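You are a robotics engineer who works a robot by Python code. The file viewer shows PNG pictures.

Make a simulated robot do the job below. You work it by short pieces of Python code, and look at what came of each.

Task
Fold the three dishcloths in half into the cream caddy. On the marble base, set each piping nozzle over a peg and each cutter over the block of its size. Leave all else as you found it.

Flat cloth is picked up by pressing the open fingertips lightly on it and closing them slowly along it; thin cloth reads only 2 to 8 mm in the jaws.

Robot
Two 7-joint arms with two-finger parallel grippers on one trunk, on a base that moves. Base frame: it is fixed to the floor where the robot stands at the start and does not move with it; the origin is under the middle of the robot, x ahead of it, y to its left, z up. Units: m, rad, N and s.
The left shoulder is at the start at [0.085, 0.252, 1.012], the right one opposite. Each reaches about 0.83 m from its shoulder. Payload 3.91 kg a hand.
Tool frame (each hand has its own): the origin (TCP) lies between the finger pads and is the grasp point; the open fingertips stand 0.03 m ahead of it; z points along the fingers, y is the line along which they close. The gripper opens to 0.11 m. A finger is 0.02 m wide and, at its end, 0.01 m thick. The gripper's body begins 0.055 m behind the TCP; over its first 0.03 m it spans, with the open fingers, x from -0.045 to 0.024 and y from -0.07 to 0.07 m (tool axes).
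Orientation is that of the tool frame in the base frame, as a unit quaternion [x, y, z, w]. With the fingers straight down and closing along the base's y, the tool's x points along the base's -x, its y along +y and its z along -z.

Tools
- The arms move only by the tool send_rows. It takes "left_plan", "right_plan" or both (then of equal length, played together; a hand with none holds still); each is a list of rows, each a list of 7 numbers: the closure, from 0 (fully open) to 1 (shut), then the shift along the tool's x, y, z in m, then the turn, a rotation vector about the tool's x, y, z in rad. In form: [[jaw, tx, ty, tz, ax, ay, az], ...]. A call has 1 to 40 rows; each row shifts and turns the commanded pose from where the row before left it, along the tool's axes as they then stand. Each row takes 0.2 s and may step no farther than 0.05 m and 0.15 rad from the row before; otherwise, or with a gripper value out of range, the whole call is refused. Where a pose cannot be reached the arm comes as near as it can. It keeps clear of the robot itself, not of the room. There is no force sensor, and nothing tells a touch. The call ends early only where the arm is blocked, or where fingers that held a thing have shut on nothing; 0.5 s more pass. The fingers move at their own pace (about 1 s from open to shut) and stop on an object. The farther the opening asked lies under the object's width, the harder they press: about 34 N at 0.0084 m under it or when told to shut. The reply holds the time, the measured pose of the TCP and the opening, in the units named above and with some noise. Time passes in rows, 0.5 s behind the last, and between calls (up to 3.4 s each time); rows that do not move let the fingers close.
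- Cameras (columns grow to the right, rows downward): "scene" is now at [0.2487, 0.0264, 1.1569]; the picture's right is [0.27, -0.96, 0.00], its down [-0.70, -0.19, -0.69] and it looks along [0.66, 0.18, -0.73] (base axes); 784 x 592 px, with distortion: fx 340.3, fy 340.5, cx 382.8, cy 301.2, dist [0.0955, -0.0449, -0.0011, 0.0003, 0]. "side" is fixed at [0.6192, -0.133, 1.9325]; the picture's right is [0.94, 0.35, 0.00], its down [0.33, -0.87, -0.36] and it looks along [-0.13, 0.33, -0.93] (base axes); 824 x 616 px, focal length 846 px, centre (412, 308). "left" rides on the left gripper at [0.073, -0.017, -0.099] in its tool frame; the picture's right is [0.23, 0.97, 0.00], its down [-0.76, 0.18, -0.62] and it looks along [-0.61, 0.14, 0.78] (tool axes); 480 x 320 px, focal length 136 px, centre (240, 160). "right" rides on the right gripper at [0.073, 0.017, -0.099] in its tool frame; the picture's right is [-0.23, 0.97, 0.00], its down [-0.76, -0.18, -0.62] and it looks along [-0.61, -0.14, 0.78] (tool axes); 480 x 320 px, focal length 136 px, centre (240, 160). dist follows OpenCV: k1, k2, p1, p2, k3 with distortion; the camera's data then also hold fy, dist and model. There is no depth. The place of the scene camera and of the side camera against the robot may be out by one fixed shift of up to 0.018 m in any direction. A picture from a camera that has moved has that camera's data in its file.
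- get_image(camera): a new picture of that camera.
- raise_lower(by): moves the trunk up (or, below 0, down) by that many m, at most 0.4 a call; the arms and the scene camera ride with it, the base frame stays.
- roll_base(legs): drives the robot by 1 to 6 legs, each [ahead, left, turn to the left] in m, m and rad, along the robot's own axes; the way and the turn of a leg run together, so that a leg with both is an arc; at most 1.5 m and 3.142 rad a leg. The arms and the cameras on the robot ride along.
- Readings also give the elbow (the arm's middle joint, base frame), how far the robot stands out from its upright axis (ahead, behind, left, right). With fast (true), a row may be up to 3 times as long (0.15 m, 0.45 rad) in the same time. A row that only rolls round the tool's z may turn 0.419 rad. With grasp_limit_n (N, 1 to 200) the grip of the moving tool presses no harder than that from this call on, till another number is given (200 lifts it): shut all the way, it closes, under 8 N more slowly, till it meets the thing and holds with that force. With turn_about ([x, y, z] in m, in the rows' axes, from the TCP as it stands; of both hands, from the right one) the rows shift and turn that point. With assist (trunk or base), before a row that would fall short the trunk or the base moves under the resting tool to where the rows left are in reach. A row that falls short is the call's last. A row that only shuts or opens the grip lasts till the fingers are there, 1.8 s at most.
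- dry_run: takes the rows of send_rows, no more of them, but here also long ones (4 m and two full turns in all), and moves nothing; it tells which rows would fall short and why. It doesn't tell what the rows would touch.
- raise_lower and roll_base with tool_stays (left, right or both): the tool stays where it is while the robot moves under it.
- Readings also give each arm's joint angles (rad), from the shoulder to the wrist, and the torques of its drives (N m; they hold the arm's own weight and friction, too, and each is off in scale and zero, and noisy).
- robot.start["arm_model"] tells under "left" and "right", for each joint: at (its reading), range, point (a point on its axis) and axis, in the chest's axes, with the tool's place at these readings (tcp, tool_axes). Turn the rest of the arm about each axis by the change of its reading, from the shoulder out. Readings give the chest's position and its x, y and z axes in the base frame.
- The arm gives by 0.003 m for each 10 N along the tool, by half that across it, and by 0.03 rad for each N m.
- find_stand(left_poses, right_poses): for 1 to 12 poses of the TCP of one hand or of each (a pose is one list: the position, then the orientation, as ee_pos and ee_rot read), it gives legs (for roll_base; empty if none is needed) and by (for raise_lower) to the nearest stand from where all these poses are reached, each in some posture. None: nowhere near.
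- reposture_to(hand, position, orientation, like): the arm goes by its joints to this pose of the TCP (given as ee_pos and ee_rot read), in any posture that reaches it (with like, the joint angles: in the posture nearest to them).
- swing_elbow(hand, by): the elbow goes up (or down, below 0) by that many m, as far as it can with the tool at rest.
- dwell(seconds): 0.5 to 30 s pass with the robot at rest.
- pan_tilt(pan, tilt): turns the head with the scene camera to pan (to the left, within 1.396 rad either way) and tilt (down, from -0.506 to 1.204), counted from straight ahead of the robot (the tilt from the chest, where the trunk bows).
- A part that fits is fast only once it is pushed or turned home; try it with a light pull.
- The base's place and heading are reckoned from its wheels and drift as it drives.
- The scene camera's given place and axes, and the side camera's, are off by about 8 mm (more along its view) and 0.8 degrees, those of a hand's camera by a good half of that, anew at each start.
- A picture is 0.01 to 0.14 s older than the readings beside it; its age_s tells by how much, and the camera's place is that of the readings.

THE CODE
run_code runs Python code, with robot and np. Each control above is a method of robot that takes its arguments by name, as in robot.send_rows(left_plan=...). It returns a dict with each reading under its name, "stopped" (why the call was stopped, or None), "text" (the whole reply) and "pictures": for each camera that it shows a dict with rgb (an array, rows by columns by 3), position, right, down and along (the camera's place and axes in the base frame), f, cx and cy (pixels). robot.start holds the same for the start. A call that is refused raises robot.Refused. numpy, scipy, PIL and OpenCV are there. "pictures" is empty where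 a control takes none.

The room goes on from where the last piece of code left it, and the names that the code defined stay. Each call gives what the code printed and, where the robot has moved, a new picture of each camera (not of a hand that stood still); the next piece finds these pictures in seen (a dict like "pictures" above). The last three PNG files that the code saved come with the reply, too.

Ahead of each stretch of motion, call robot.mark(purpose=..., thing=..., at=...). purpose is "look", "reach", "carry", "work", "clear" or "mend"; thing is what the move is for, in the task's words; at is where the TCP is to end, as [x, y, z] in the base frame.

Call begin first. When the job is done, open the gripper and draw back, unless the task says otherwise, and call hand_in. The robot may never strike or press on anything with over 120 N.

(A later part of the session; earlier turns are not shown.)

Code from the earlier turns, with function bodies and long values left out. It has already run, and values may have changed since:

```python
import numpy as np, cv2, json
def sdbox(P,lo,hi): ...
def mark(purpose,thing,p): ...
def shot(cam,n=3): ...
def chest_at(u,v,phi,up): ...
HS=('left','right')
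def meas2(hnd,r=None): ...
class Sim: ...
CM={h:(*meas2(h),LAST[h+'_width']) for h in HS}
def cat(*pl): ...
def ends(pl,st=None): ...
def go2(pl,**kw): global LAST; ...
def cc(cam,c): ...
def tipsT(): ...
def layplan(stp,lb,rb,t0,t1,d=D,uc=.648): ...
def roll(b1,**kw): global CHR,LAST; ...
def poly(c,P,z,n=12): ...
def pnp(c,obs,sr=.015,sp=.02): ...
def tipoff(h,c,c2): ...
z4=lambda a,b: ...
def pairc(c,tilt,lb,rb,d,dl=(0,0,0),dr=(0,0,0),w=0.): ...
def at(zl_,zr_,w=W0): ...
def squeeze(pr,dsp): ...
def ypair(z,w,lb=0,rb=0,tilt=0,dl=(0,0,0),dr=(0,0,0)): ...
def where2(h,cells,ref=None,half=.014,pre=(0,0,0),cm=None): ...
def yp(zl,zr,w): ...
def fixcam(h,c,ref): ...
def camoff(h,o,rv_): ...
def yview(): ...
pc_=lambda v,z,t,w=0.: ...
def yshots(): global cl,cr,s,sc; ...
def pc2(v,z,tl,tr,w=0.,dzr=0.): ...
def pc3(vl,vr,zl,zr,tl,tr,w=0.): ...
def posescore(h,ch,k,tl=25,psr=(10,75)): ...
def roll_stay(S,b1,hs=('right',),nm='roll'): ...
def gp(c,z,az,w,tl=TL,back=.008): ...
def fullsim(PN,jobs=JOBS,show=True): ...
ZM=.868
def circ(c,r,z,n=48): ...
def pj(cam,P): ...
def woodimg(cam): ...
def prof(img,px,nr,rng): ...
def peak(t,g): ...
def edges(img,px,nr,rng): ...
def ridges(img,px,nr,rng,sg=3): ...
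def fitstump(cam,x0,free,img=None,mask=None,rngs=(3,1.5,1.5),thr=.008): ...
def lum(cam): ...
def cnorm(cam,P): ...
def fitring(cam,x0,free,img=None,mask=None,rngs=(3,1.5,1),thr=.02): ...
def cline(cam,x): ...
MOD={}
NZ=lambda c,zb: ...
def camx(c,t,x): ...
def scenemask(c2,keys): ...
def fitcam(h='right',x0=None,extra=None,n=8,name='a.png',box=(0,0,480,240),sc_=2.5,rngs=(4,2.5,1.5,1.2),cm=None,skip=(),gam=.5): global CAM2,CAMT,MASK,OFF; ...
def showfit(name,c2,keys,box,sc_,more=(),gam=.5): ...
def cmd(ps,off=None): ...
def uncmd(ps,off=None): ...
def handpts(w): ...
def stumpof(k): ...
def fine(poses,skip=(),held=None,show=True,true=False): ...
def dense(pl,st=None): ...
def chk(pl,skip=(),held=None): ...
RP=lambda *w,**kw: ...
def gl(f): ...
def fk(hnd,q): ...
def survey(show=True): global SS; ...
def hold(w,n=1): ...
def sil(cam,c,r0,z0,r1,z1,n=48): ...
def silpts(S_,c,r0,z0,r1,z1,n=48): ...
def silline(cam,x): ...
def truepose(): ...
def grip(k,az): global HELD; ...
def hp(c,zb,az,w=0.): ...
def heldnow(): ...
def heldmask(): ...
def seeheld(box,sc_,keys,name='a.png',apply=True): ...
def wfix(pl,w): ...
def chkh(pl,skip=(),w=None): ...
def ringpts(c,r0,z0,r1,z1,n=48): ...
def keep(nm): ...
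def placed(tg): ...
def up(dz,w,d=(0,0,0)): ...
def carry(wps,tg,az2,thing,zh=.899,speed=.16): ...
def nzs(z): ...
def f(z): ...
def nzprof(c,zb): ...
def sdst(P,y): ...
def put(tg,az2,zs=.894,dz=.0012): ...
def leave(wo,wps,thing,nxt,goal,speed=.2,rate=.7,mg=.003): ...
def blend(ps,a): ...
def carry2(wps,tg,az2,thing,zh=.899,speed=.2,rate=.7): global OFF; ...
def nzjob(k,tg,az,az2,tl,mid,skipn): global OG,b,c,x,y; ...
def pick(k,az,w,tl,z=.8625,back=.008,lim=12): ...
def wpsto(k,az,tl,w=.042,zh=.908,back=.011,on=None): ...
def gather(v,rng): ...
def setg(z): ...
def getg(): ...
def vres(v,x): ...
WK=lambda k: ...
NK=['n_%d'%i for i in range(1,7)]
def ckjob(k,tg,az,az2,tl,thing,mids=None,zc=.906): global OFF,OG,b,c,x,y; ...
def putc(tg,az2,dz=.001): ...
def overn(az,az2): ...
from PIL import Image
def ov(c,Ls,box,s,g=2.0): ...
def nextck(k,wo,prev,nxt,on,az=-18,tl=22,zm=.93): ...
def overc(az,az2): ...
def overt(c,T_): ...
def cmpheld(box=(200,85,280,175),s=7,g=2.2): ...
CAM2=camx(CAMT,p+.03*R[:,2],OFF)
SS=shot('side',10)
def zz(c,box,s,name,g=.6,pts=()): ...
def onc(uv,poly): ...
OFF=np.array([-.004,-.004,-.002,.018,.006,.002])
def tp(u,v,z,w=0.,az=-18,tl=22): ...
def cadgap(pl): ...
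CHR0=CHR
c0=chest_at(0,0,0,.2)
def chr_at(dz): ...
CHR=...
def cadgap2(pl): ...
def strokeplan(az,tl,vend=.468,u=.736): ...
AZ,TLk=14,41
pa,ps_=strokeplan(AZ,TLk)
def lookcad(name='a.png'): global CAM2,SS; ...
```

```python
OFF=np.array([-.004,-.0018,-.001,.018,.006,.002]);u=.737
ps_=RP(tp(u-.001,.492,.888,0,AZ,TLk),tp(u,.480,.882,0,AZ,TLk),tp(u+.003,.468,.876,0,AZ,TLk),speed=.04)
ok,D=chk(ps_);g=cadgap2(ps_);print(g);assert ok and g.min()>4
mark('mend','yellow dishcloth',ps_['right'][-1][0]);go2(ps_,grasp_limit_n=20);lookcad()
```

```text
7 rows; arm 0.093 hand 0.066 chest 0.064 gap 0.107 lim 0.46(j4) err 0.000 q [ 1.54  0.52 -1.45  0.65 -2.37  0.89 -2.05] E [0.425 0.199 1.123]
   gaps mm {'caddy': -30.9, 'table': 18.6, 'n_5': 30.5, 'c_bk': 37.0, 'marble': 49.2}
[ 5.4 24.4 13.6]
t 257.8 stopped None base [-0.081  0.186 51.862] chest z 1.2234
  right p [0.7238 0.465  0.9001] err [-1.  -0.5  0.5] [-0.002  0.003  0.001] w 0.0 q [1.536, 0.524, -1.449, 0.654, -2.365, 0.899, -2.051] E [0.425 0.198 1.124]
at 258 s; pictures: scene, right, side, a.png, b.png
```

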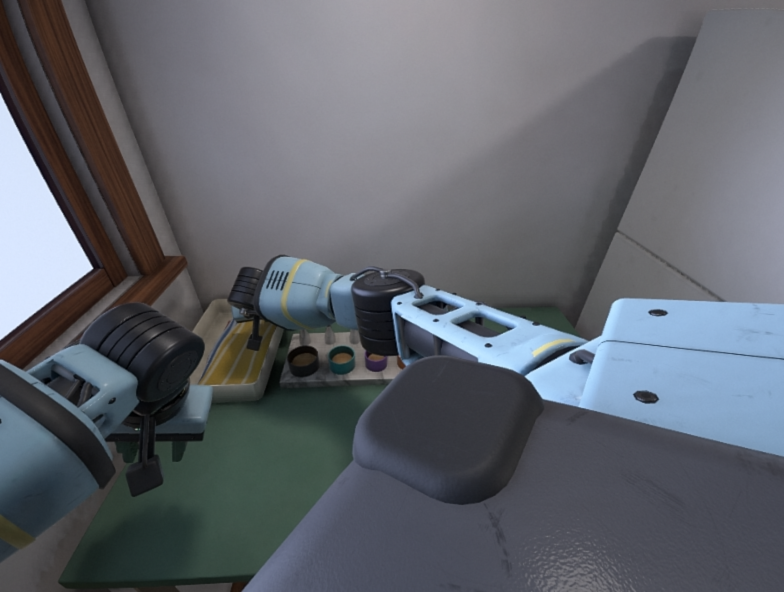

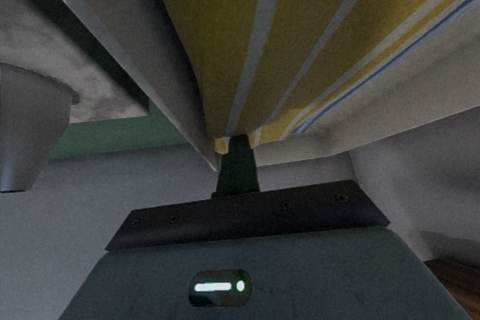

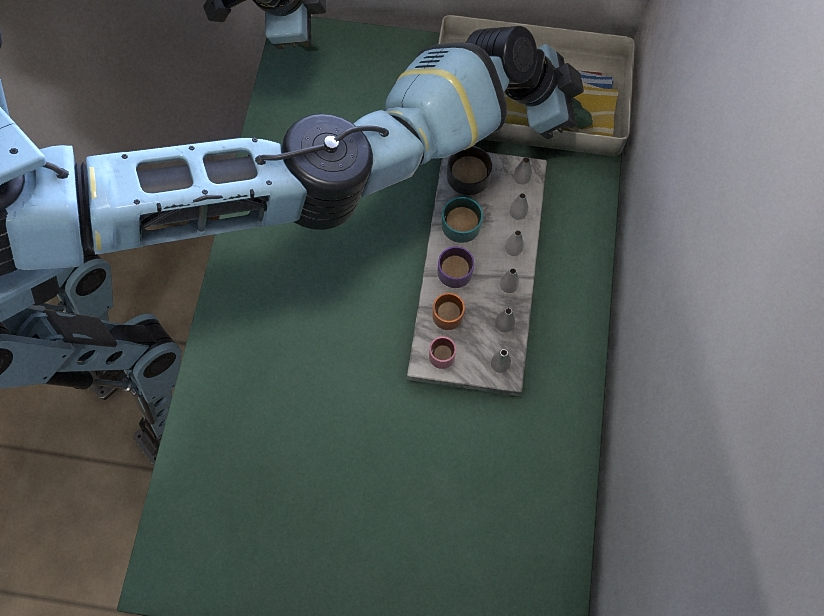

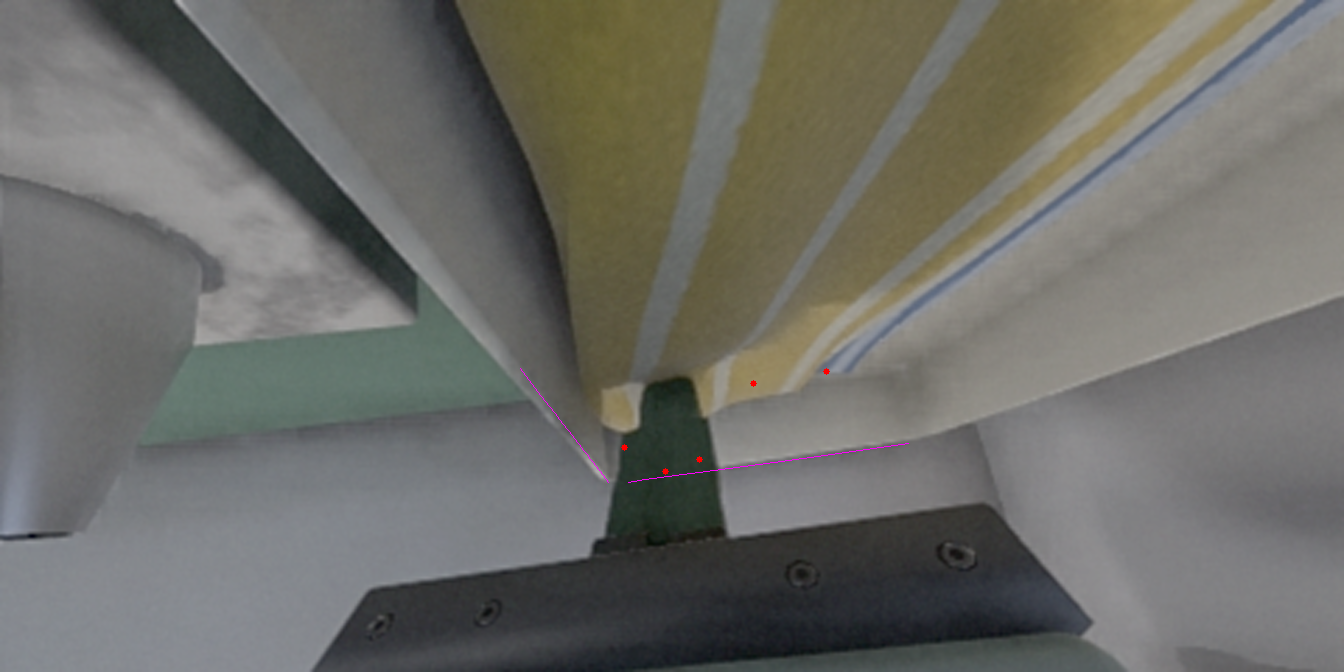

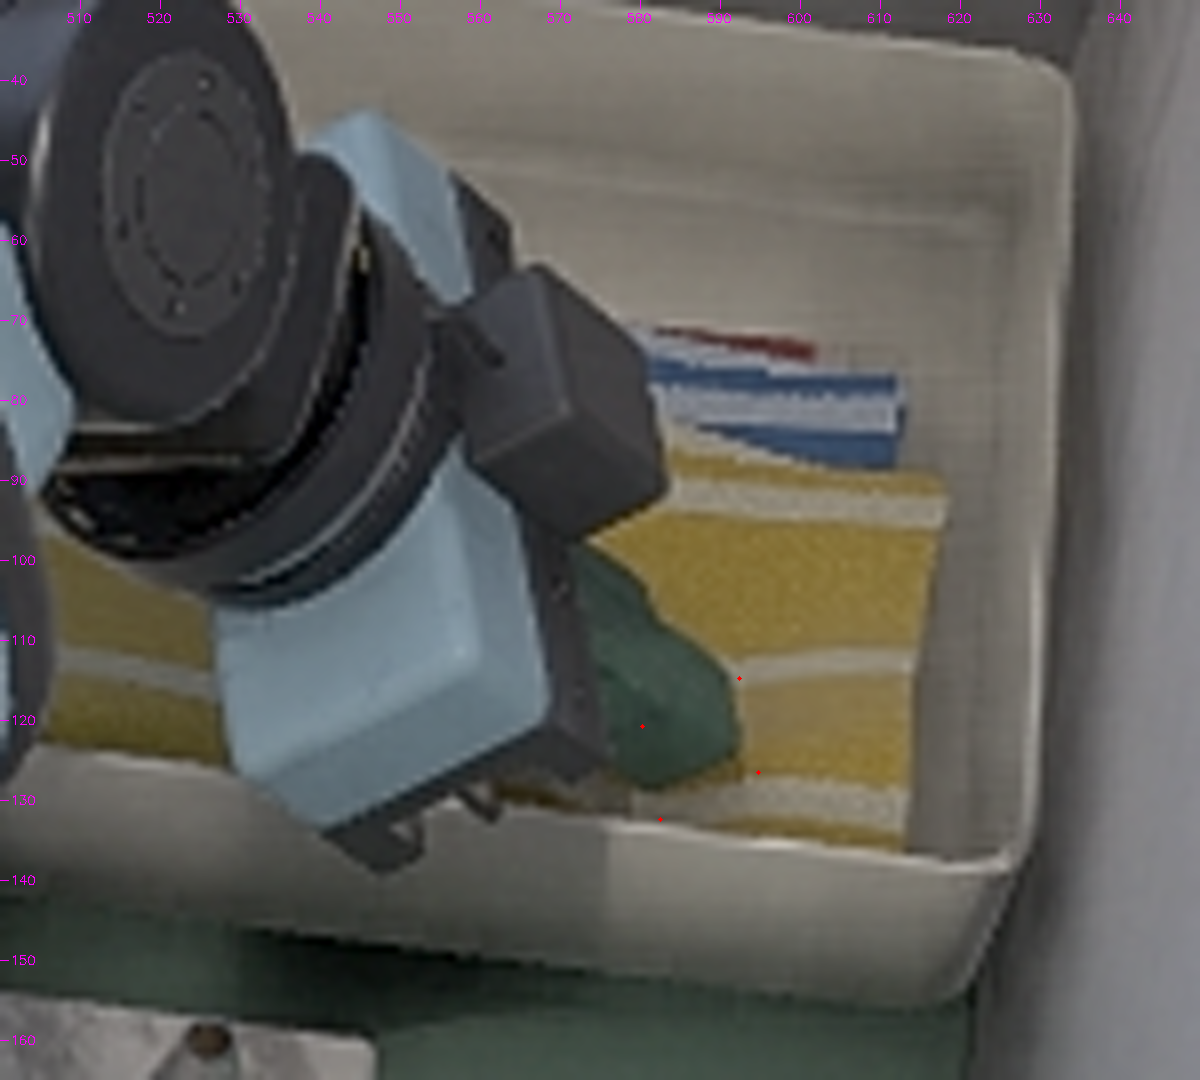

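```python
pl=RP(tp(.738,.471,.895,0,AZ,TLk),tp(.715,.468,.94,0.01,AZ-3,TLk-3),speed=.12)
ok,D=chk(pl);g=cadgap2(pl);print(g);assert ok and g.min()>4
mark('clear','yellow dishcloth',pl['right'][-1][0]);go2(pl);lookcad()
```

```text
4 rows; arm 0.106 hand 0.083 chest 0.078 gap 0.132 lim 0.50(j5) err 0.000 q [ 1.63  0.62 -1.43  0.91 -2.34  1.15 -1.98] E [0.443 0.176 1.154]
   gaps mm {'caddy': -26.6, 'table': 22.9, 'n_5': 32.3, 'c_bk': 39.8, 'marble': 53.5}
[ 7.6 28.7 17.9]
t 259.0 stopped None base [-0.081  0.186 51.862] chest z 1.2234
  right p [0.7    0.4666 0.9662] err [-0.8 -0.1  1.6] [-0.002  0.002 -0.001] w 0.0101 q [1.634, 0.618, -1.438, 0.906, -2.334, 1.15, -1.979] E [0.443 0.177 1.156]
at 259 s; pictures: scene, right, side, a.png, b.png
```

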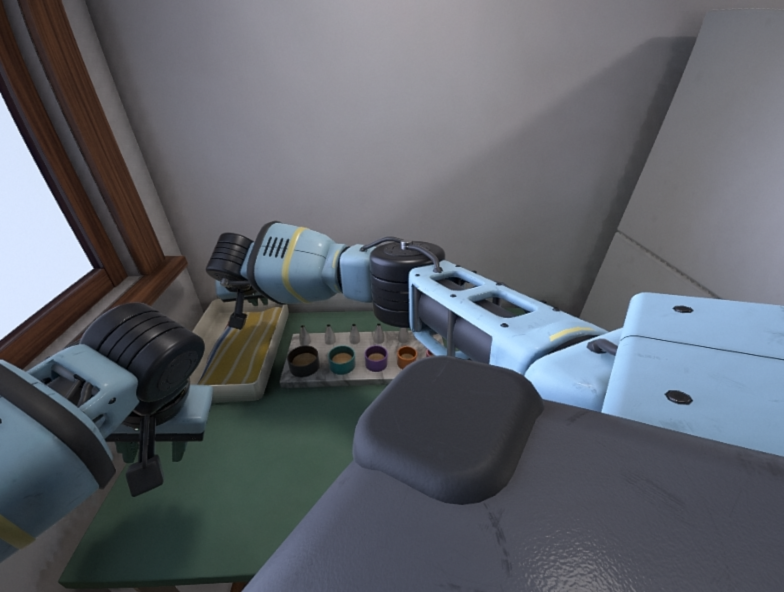

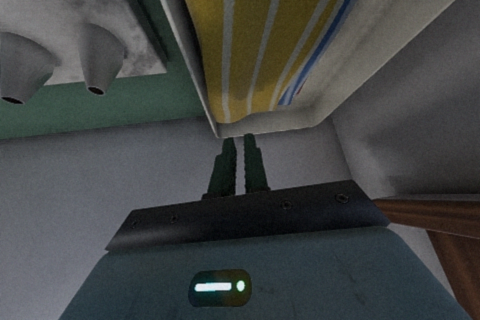

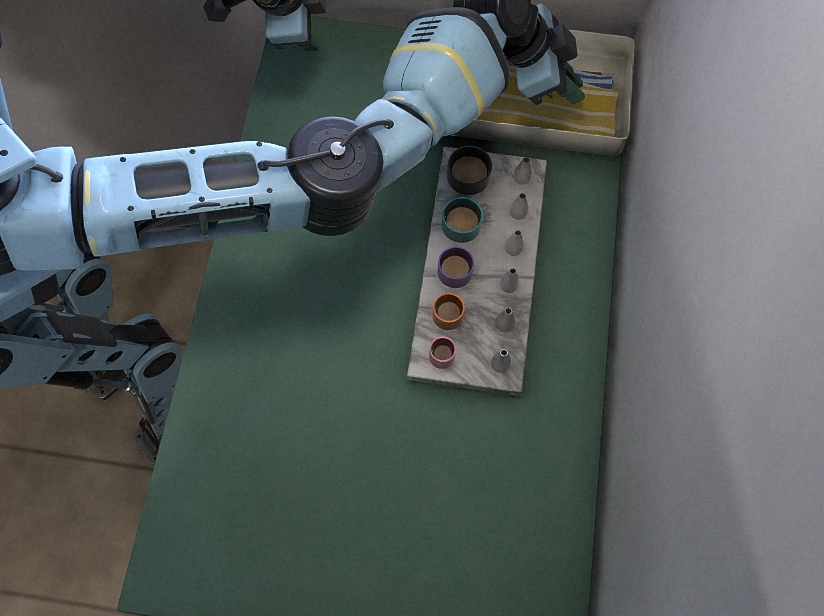

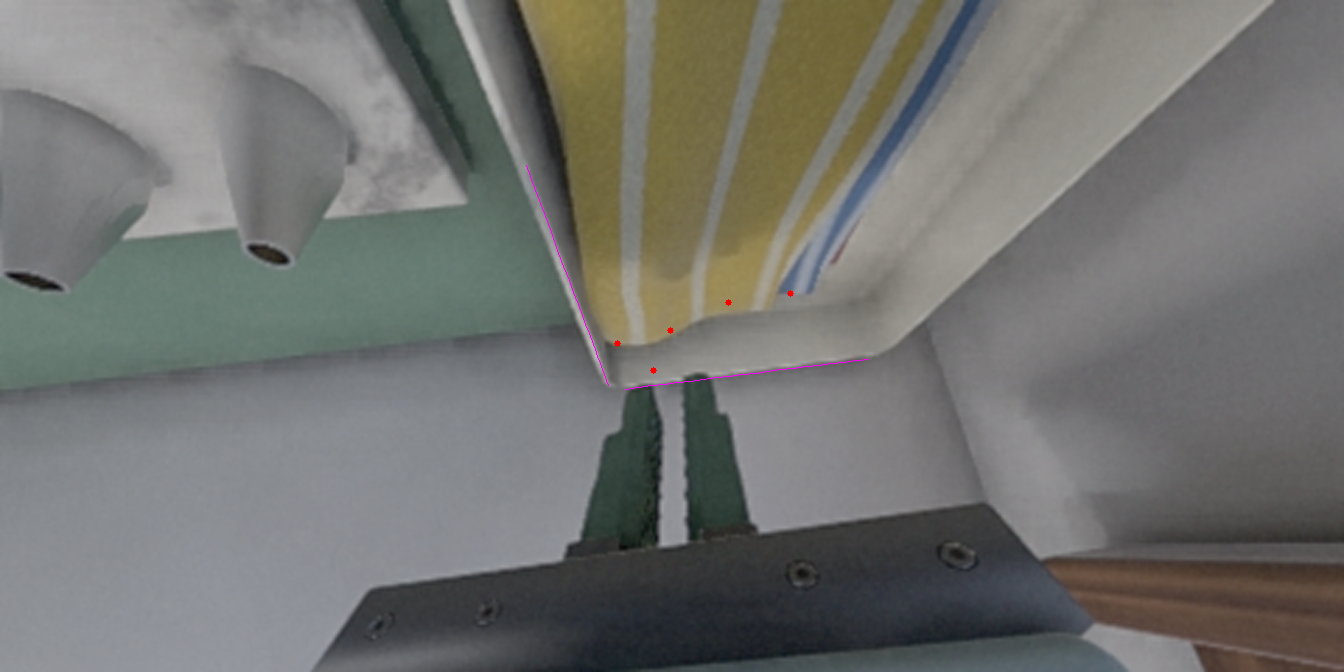

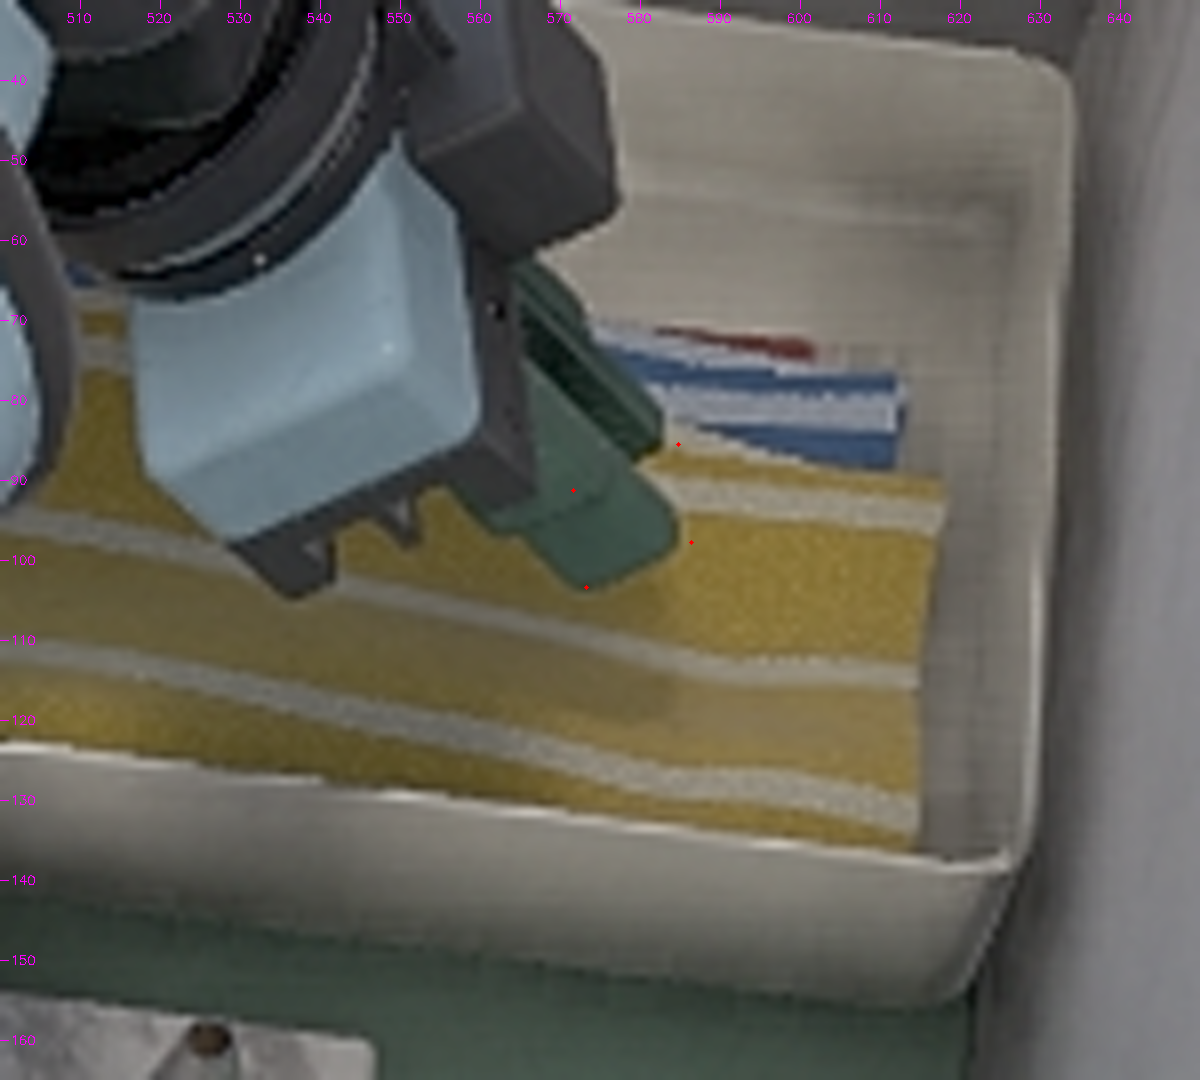

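```python
pl=RP(tp(.655,.41,.975,.05,8,34),tp(.56,.29,.995,.10,2,29),tp(.485,.19,1.0,.11,0,26),speed=.2)
ok,D=chk(pl);g=cadgap2(pl);print(g);assert ok and min(D.values())>.015
n=len(pl['right']);pL,RL,wL=CM['left'];print(pL.round(3),meas2('left')[0].round(3),wL)
assert np.linalg.norm(pL-meas2('left')[0])<.004
pl['left']=[(pL,RL,min(.11,wL+(.11-wL)*(i+1)/5)) for i in range(n)]
mark('clear','yellow dishcloth',pl['right'][-1][0]);go2(pl);survey()
SS=shot('side',10);zz(SS,(400,0,660,410),2.6,'a.png',.75)
SC=shot('scene',8);zz(SC,(180,280,470,410),4.5,'b.png',.7)
```

```text
11 rows; arm 0.141 hand 0.098 chest 0.093 gap 0.100 lim 0.12(j4) err 0.000 q [ 1.59  1.53 -1.37  2.4  -2.08  1.64 -1.38] E [ 0.424 -0.111  1.211]
   gaps mm {'caddy': 36.8, 'n_5': 53.6, 'n_6': 71.0, 'c_bk': 81.5, 'marble': 82.7}
[37.9 95.8 88.3]
[0.335 0.506 0.988] [0.334 0.506 0.988] 0.04
t 261.6 stopped None base [-0.081  0.186 51.862] chest z 1.2234
  right p [0.4748 0.1912 1.0285] err [-0.9 -1.1  0.6] [ 0.005 -0.003 -0.002] w 0.1082 q [1.546, 1.532, -1.321, 2.403, -2.079, 1.641, -1.377] E [ 0.423 -0.113  1.212]
  left p [0.3347 0.5063 0.9875] err [-0.2  0.  -0.3] [0. 0. 0.] w 0.1096 q [1.681, -0.255, -1.496, 1.098, 0.983, -1.632, 0.583] E [0.021 0.544 1.163]
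c_pk [-0.8  0.7] 0.07/1.0 | c_or [-0.9  0.8] 0.06/1.0 | c_pu [0.3 1.2] 0.14/1.0 | c_te [-0.5  1.5] 0.10/1.0 | c_bk [-1.9  3.8] 0.53/0.9 | n_1 [0.2 0.6] 0.28/1.0 | n_2 [0.7 0.3] 0.25/1.0 | n_3 [-0.2  0.6] 0.36/1.0 | n_4 [-0.6  0.8] 0.32/1.0 | n_5 [0.1 1.3] 0.15/1.0 | n_6 [0.5 0.9] 0.26/1.0
at 262 s; pictures: scene, right, left, side, a.png, b.png
```

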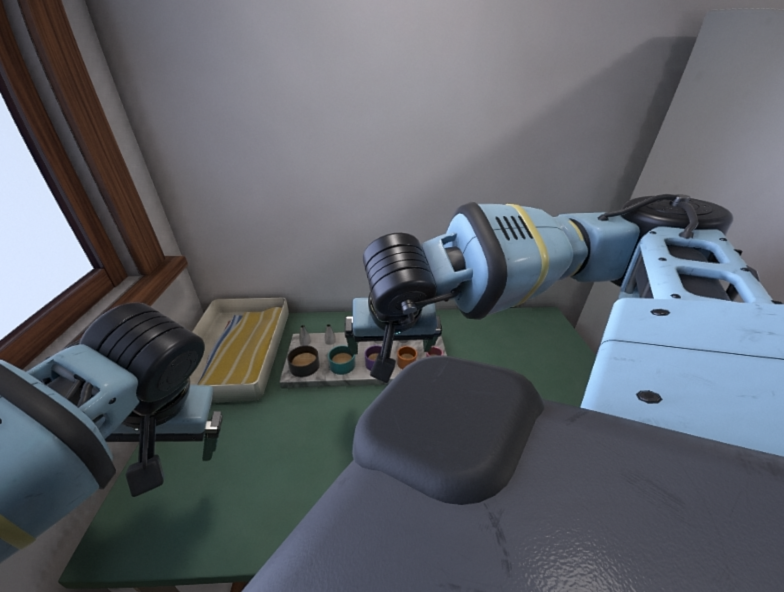

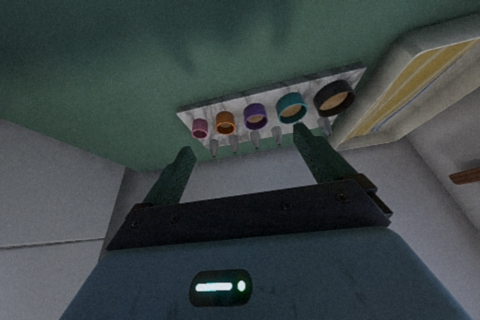

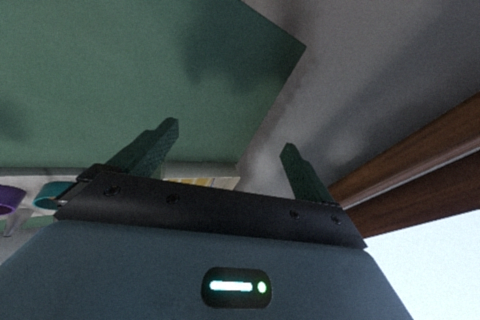

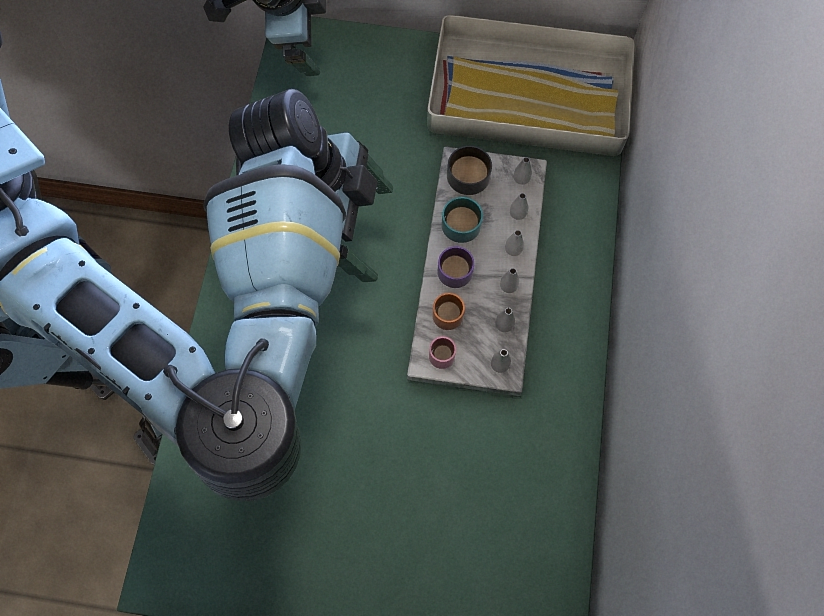

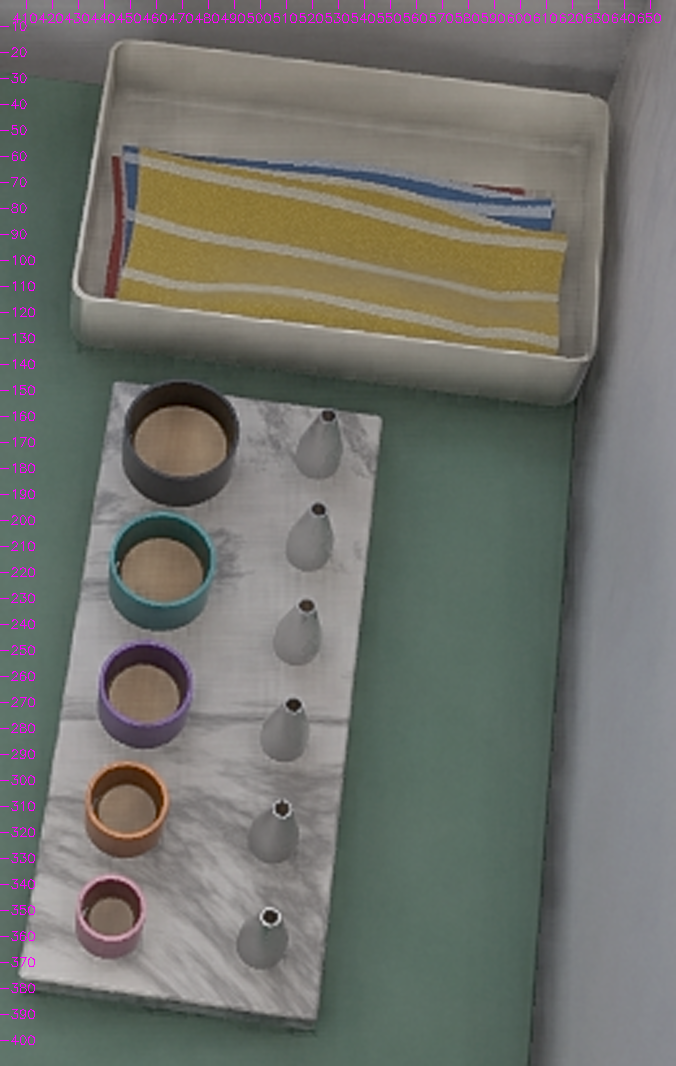

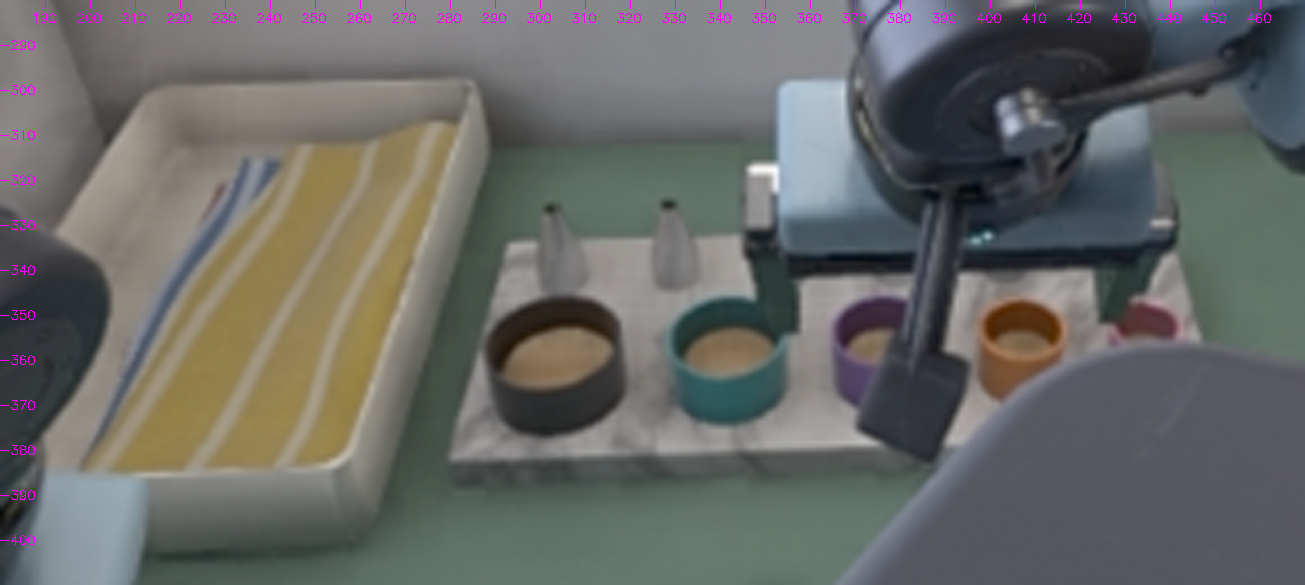

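```python
x=fitcam(x0=np.array([-.003,-.003,-.001,.016,.005,0]),name=None,skip=NK+['c_bk'])
CAM2['rgb']=np.mean([robot.get_image(camera='right')['pictures']['right']['rgb'] for _ in range(8)],0).astype(np.uint8)
def rl(c,k):
    y=MOD[k];return [silline(c,np.array([y[0],y[1],y[2]+.001,ZM,y[2]+.001,y[3]])),cline(c,y)]
A1=ov(SS,rl(SS,'c_bk')+rl(SS,'c_te'),(432,138,502,248),7,1.4);A2=ov(CAM2,rl(CAM2,'c_bk')+rl(CAM2,'c_te'),(265,55,365,165),7,1.9)
Image.fromarray(np.concatenate([A1,A2],1)).save('a.png')
for k in('c_pk','c_or','c_pu','c_te','c_bk'):
    xx,e,fr=fitring(CAM2,MOD[k],(0,1,3),thr=.01);print(k,((xx-MOD[k])[[0,1,3]]*1e3).round(1),round(e,2),round(fr,2))
```

```text
off mm [-2.8 -4.8 -3.3] turn [0.0054 0.0103 0.005 ] sd [0.8 1.1 0.8] | c_pk:72/0.10 c_or:72/0.14 c_pu:72/0.29 c_te:52/0.11
   true tip [0.4854 0.186  0.9983]
c_pk [ 0.7 -0.1 -0.6] 0.07 1.0
c_or [-1.4  0.1  0.9] 0.06 1.0
c_pu [-3.6 -0.1  4. ] 0.13 1.0
c_te [-1.8 -0.6  1.4] 0.07 1.0
c_bk [ 1.7  1.4 -1.3] 0.18 0.99
at 262 s; pictures: a.png
```

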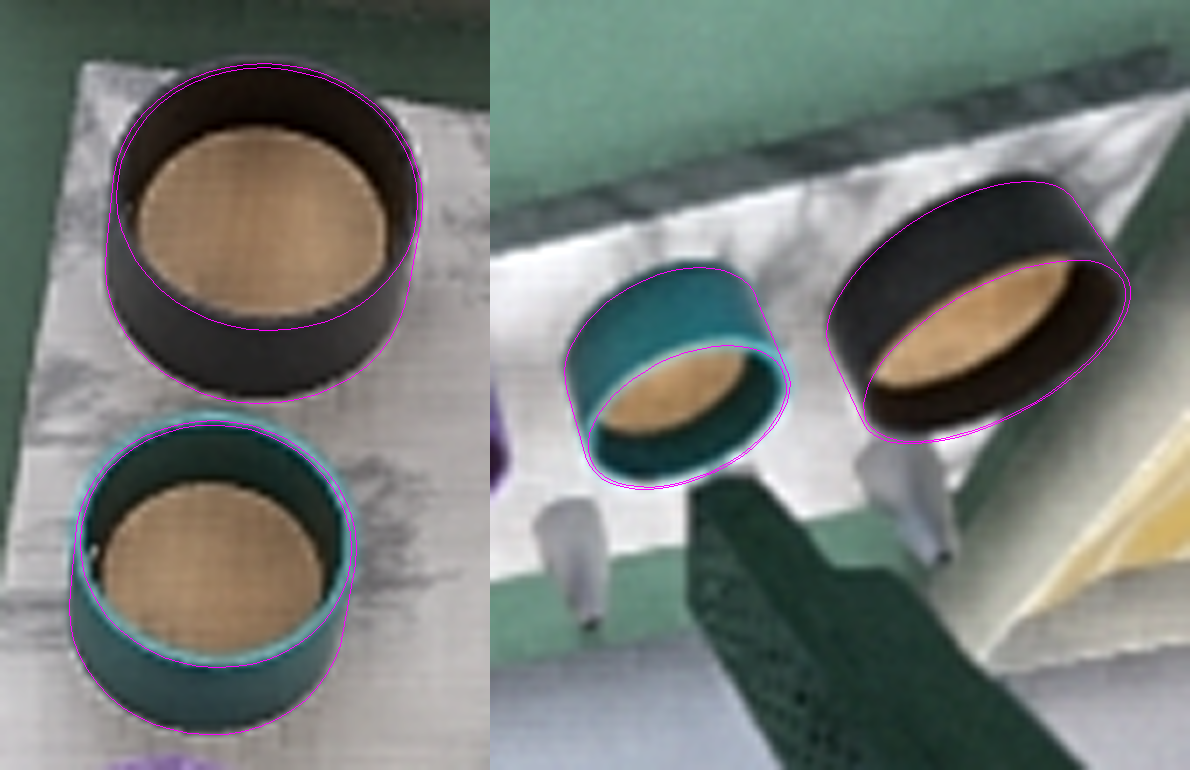

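Request:
hand_in()

```text
Handed in.
```

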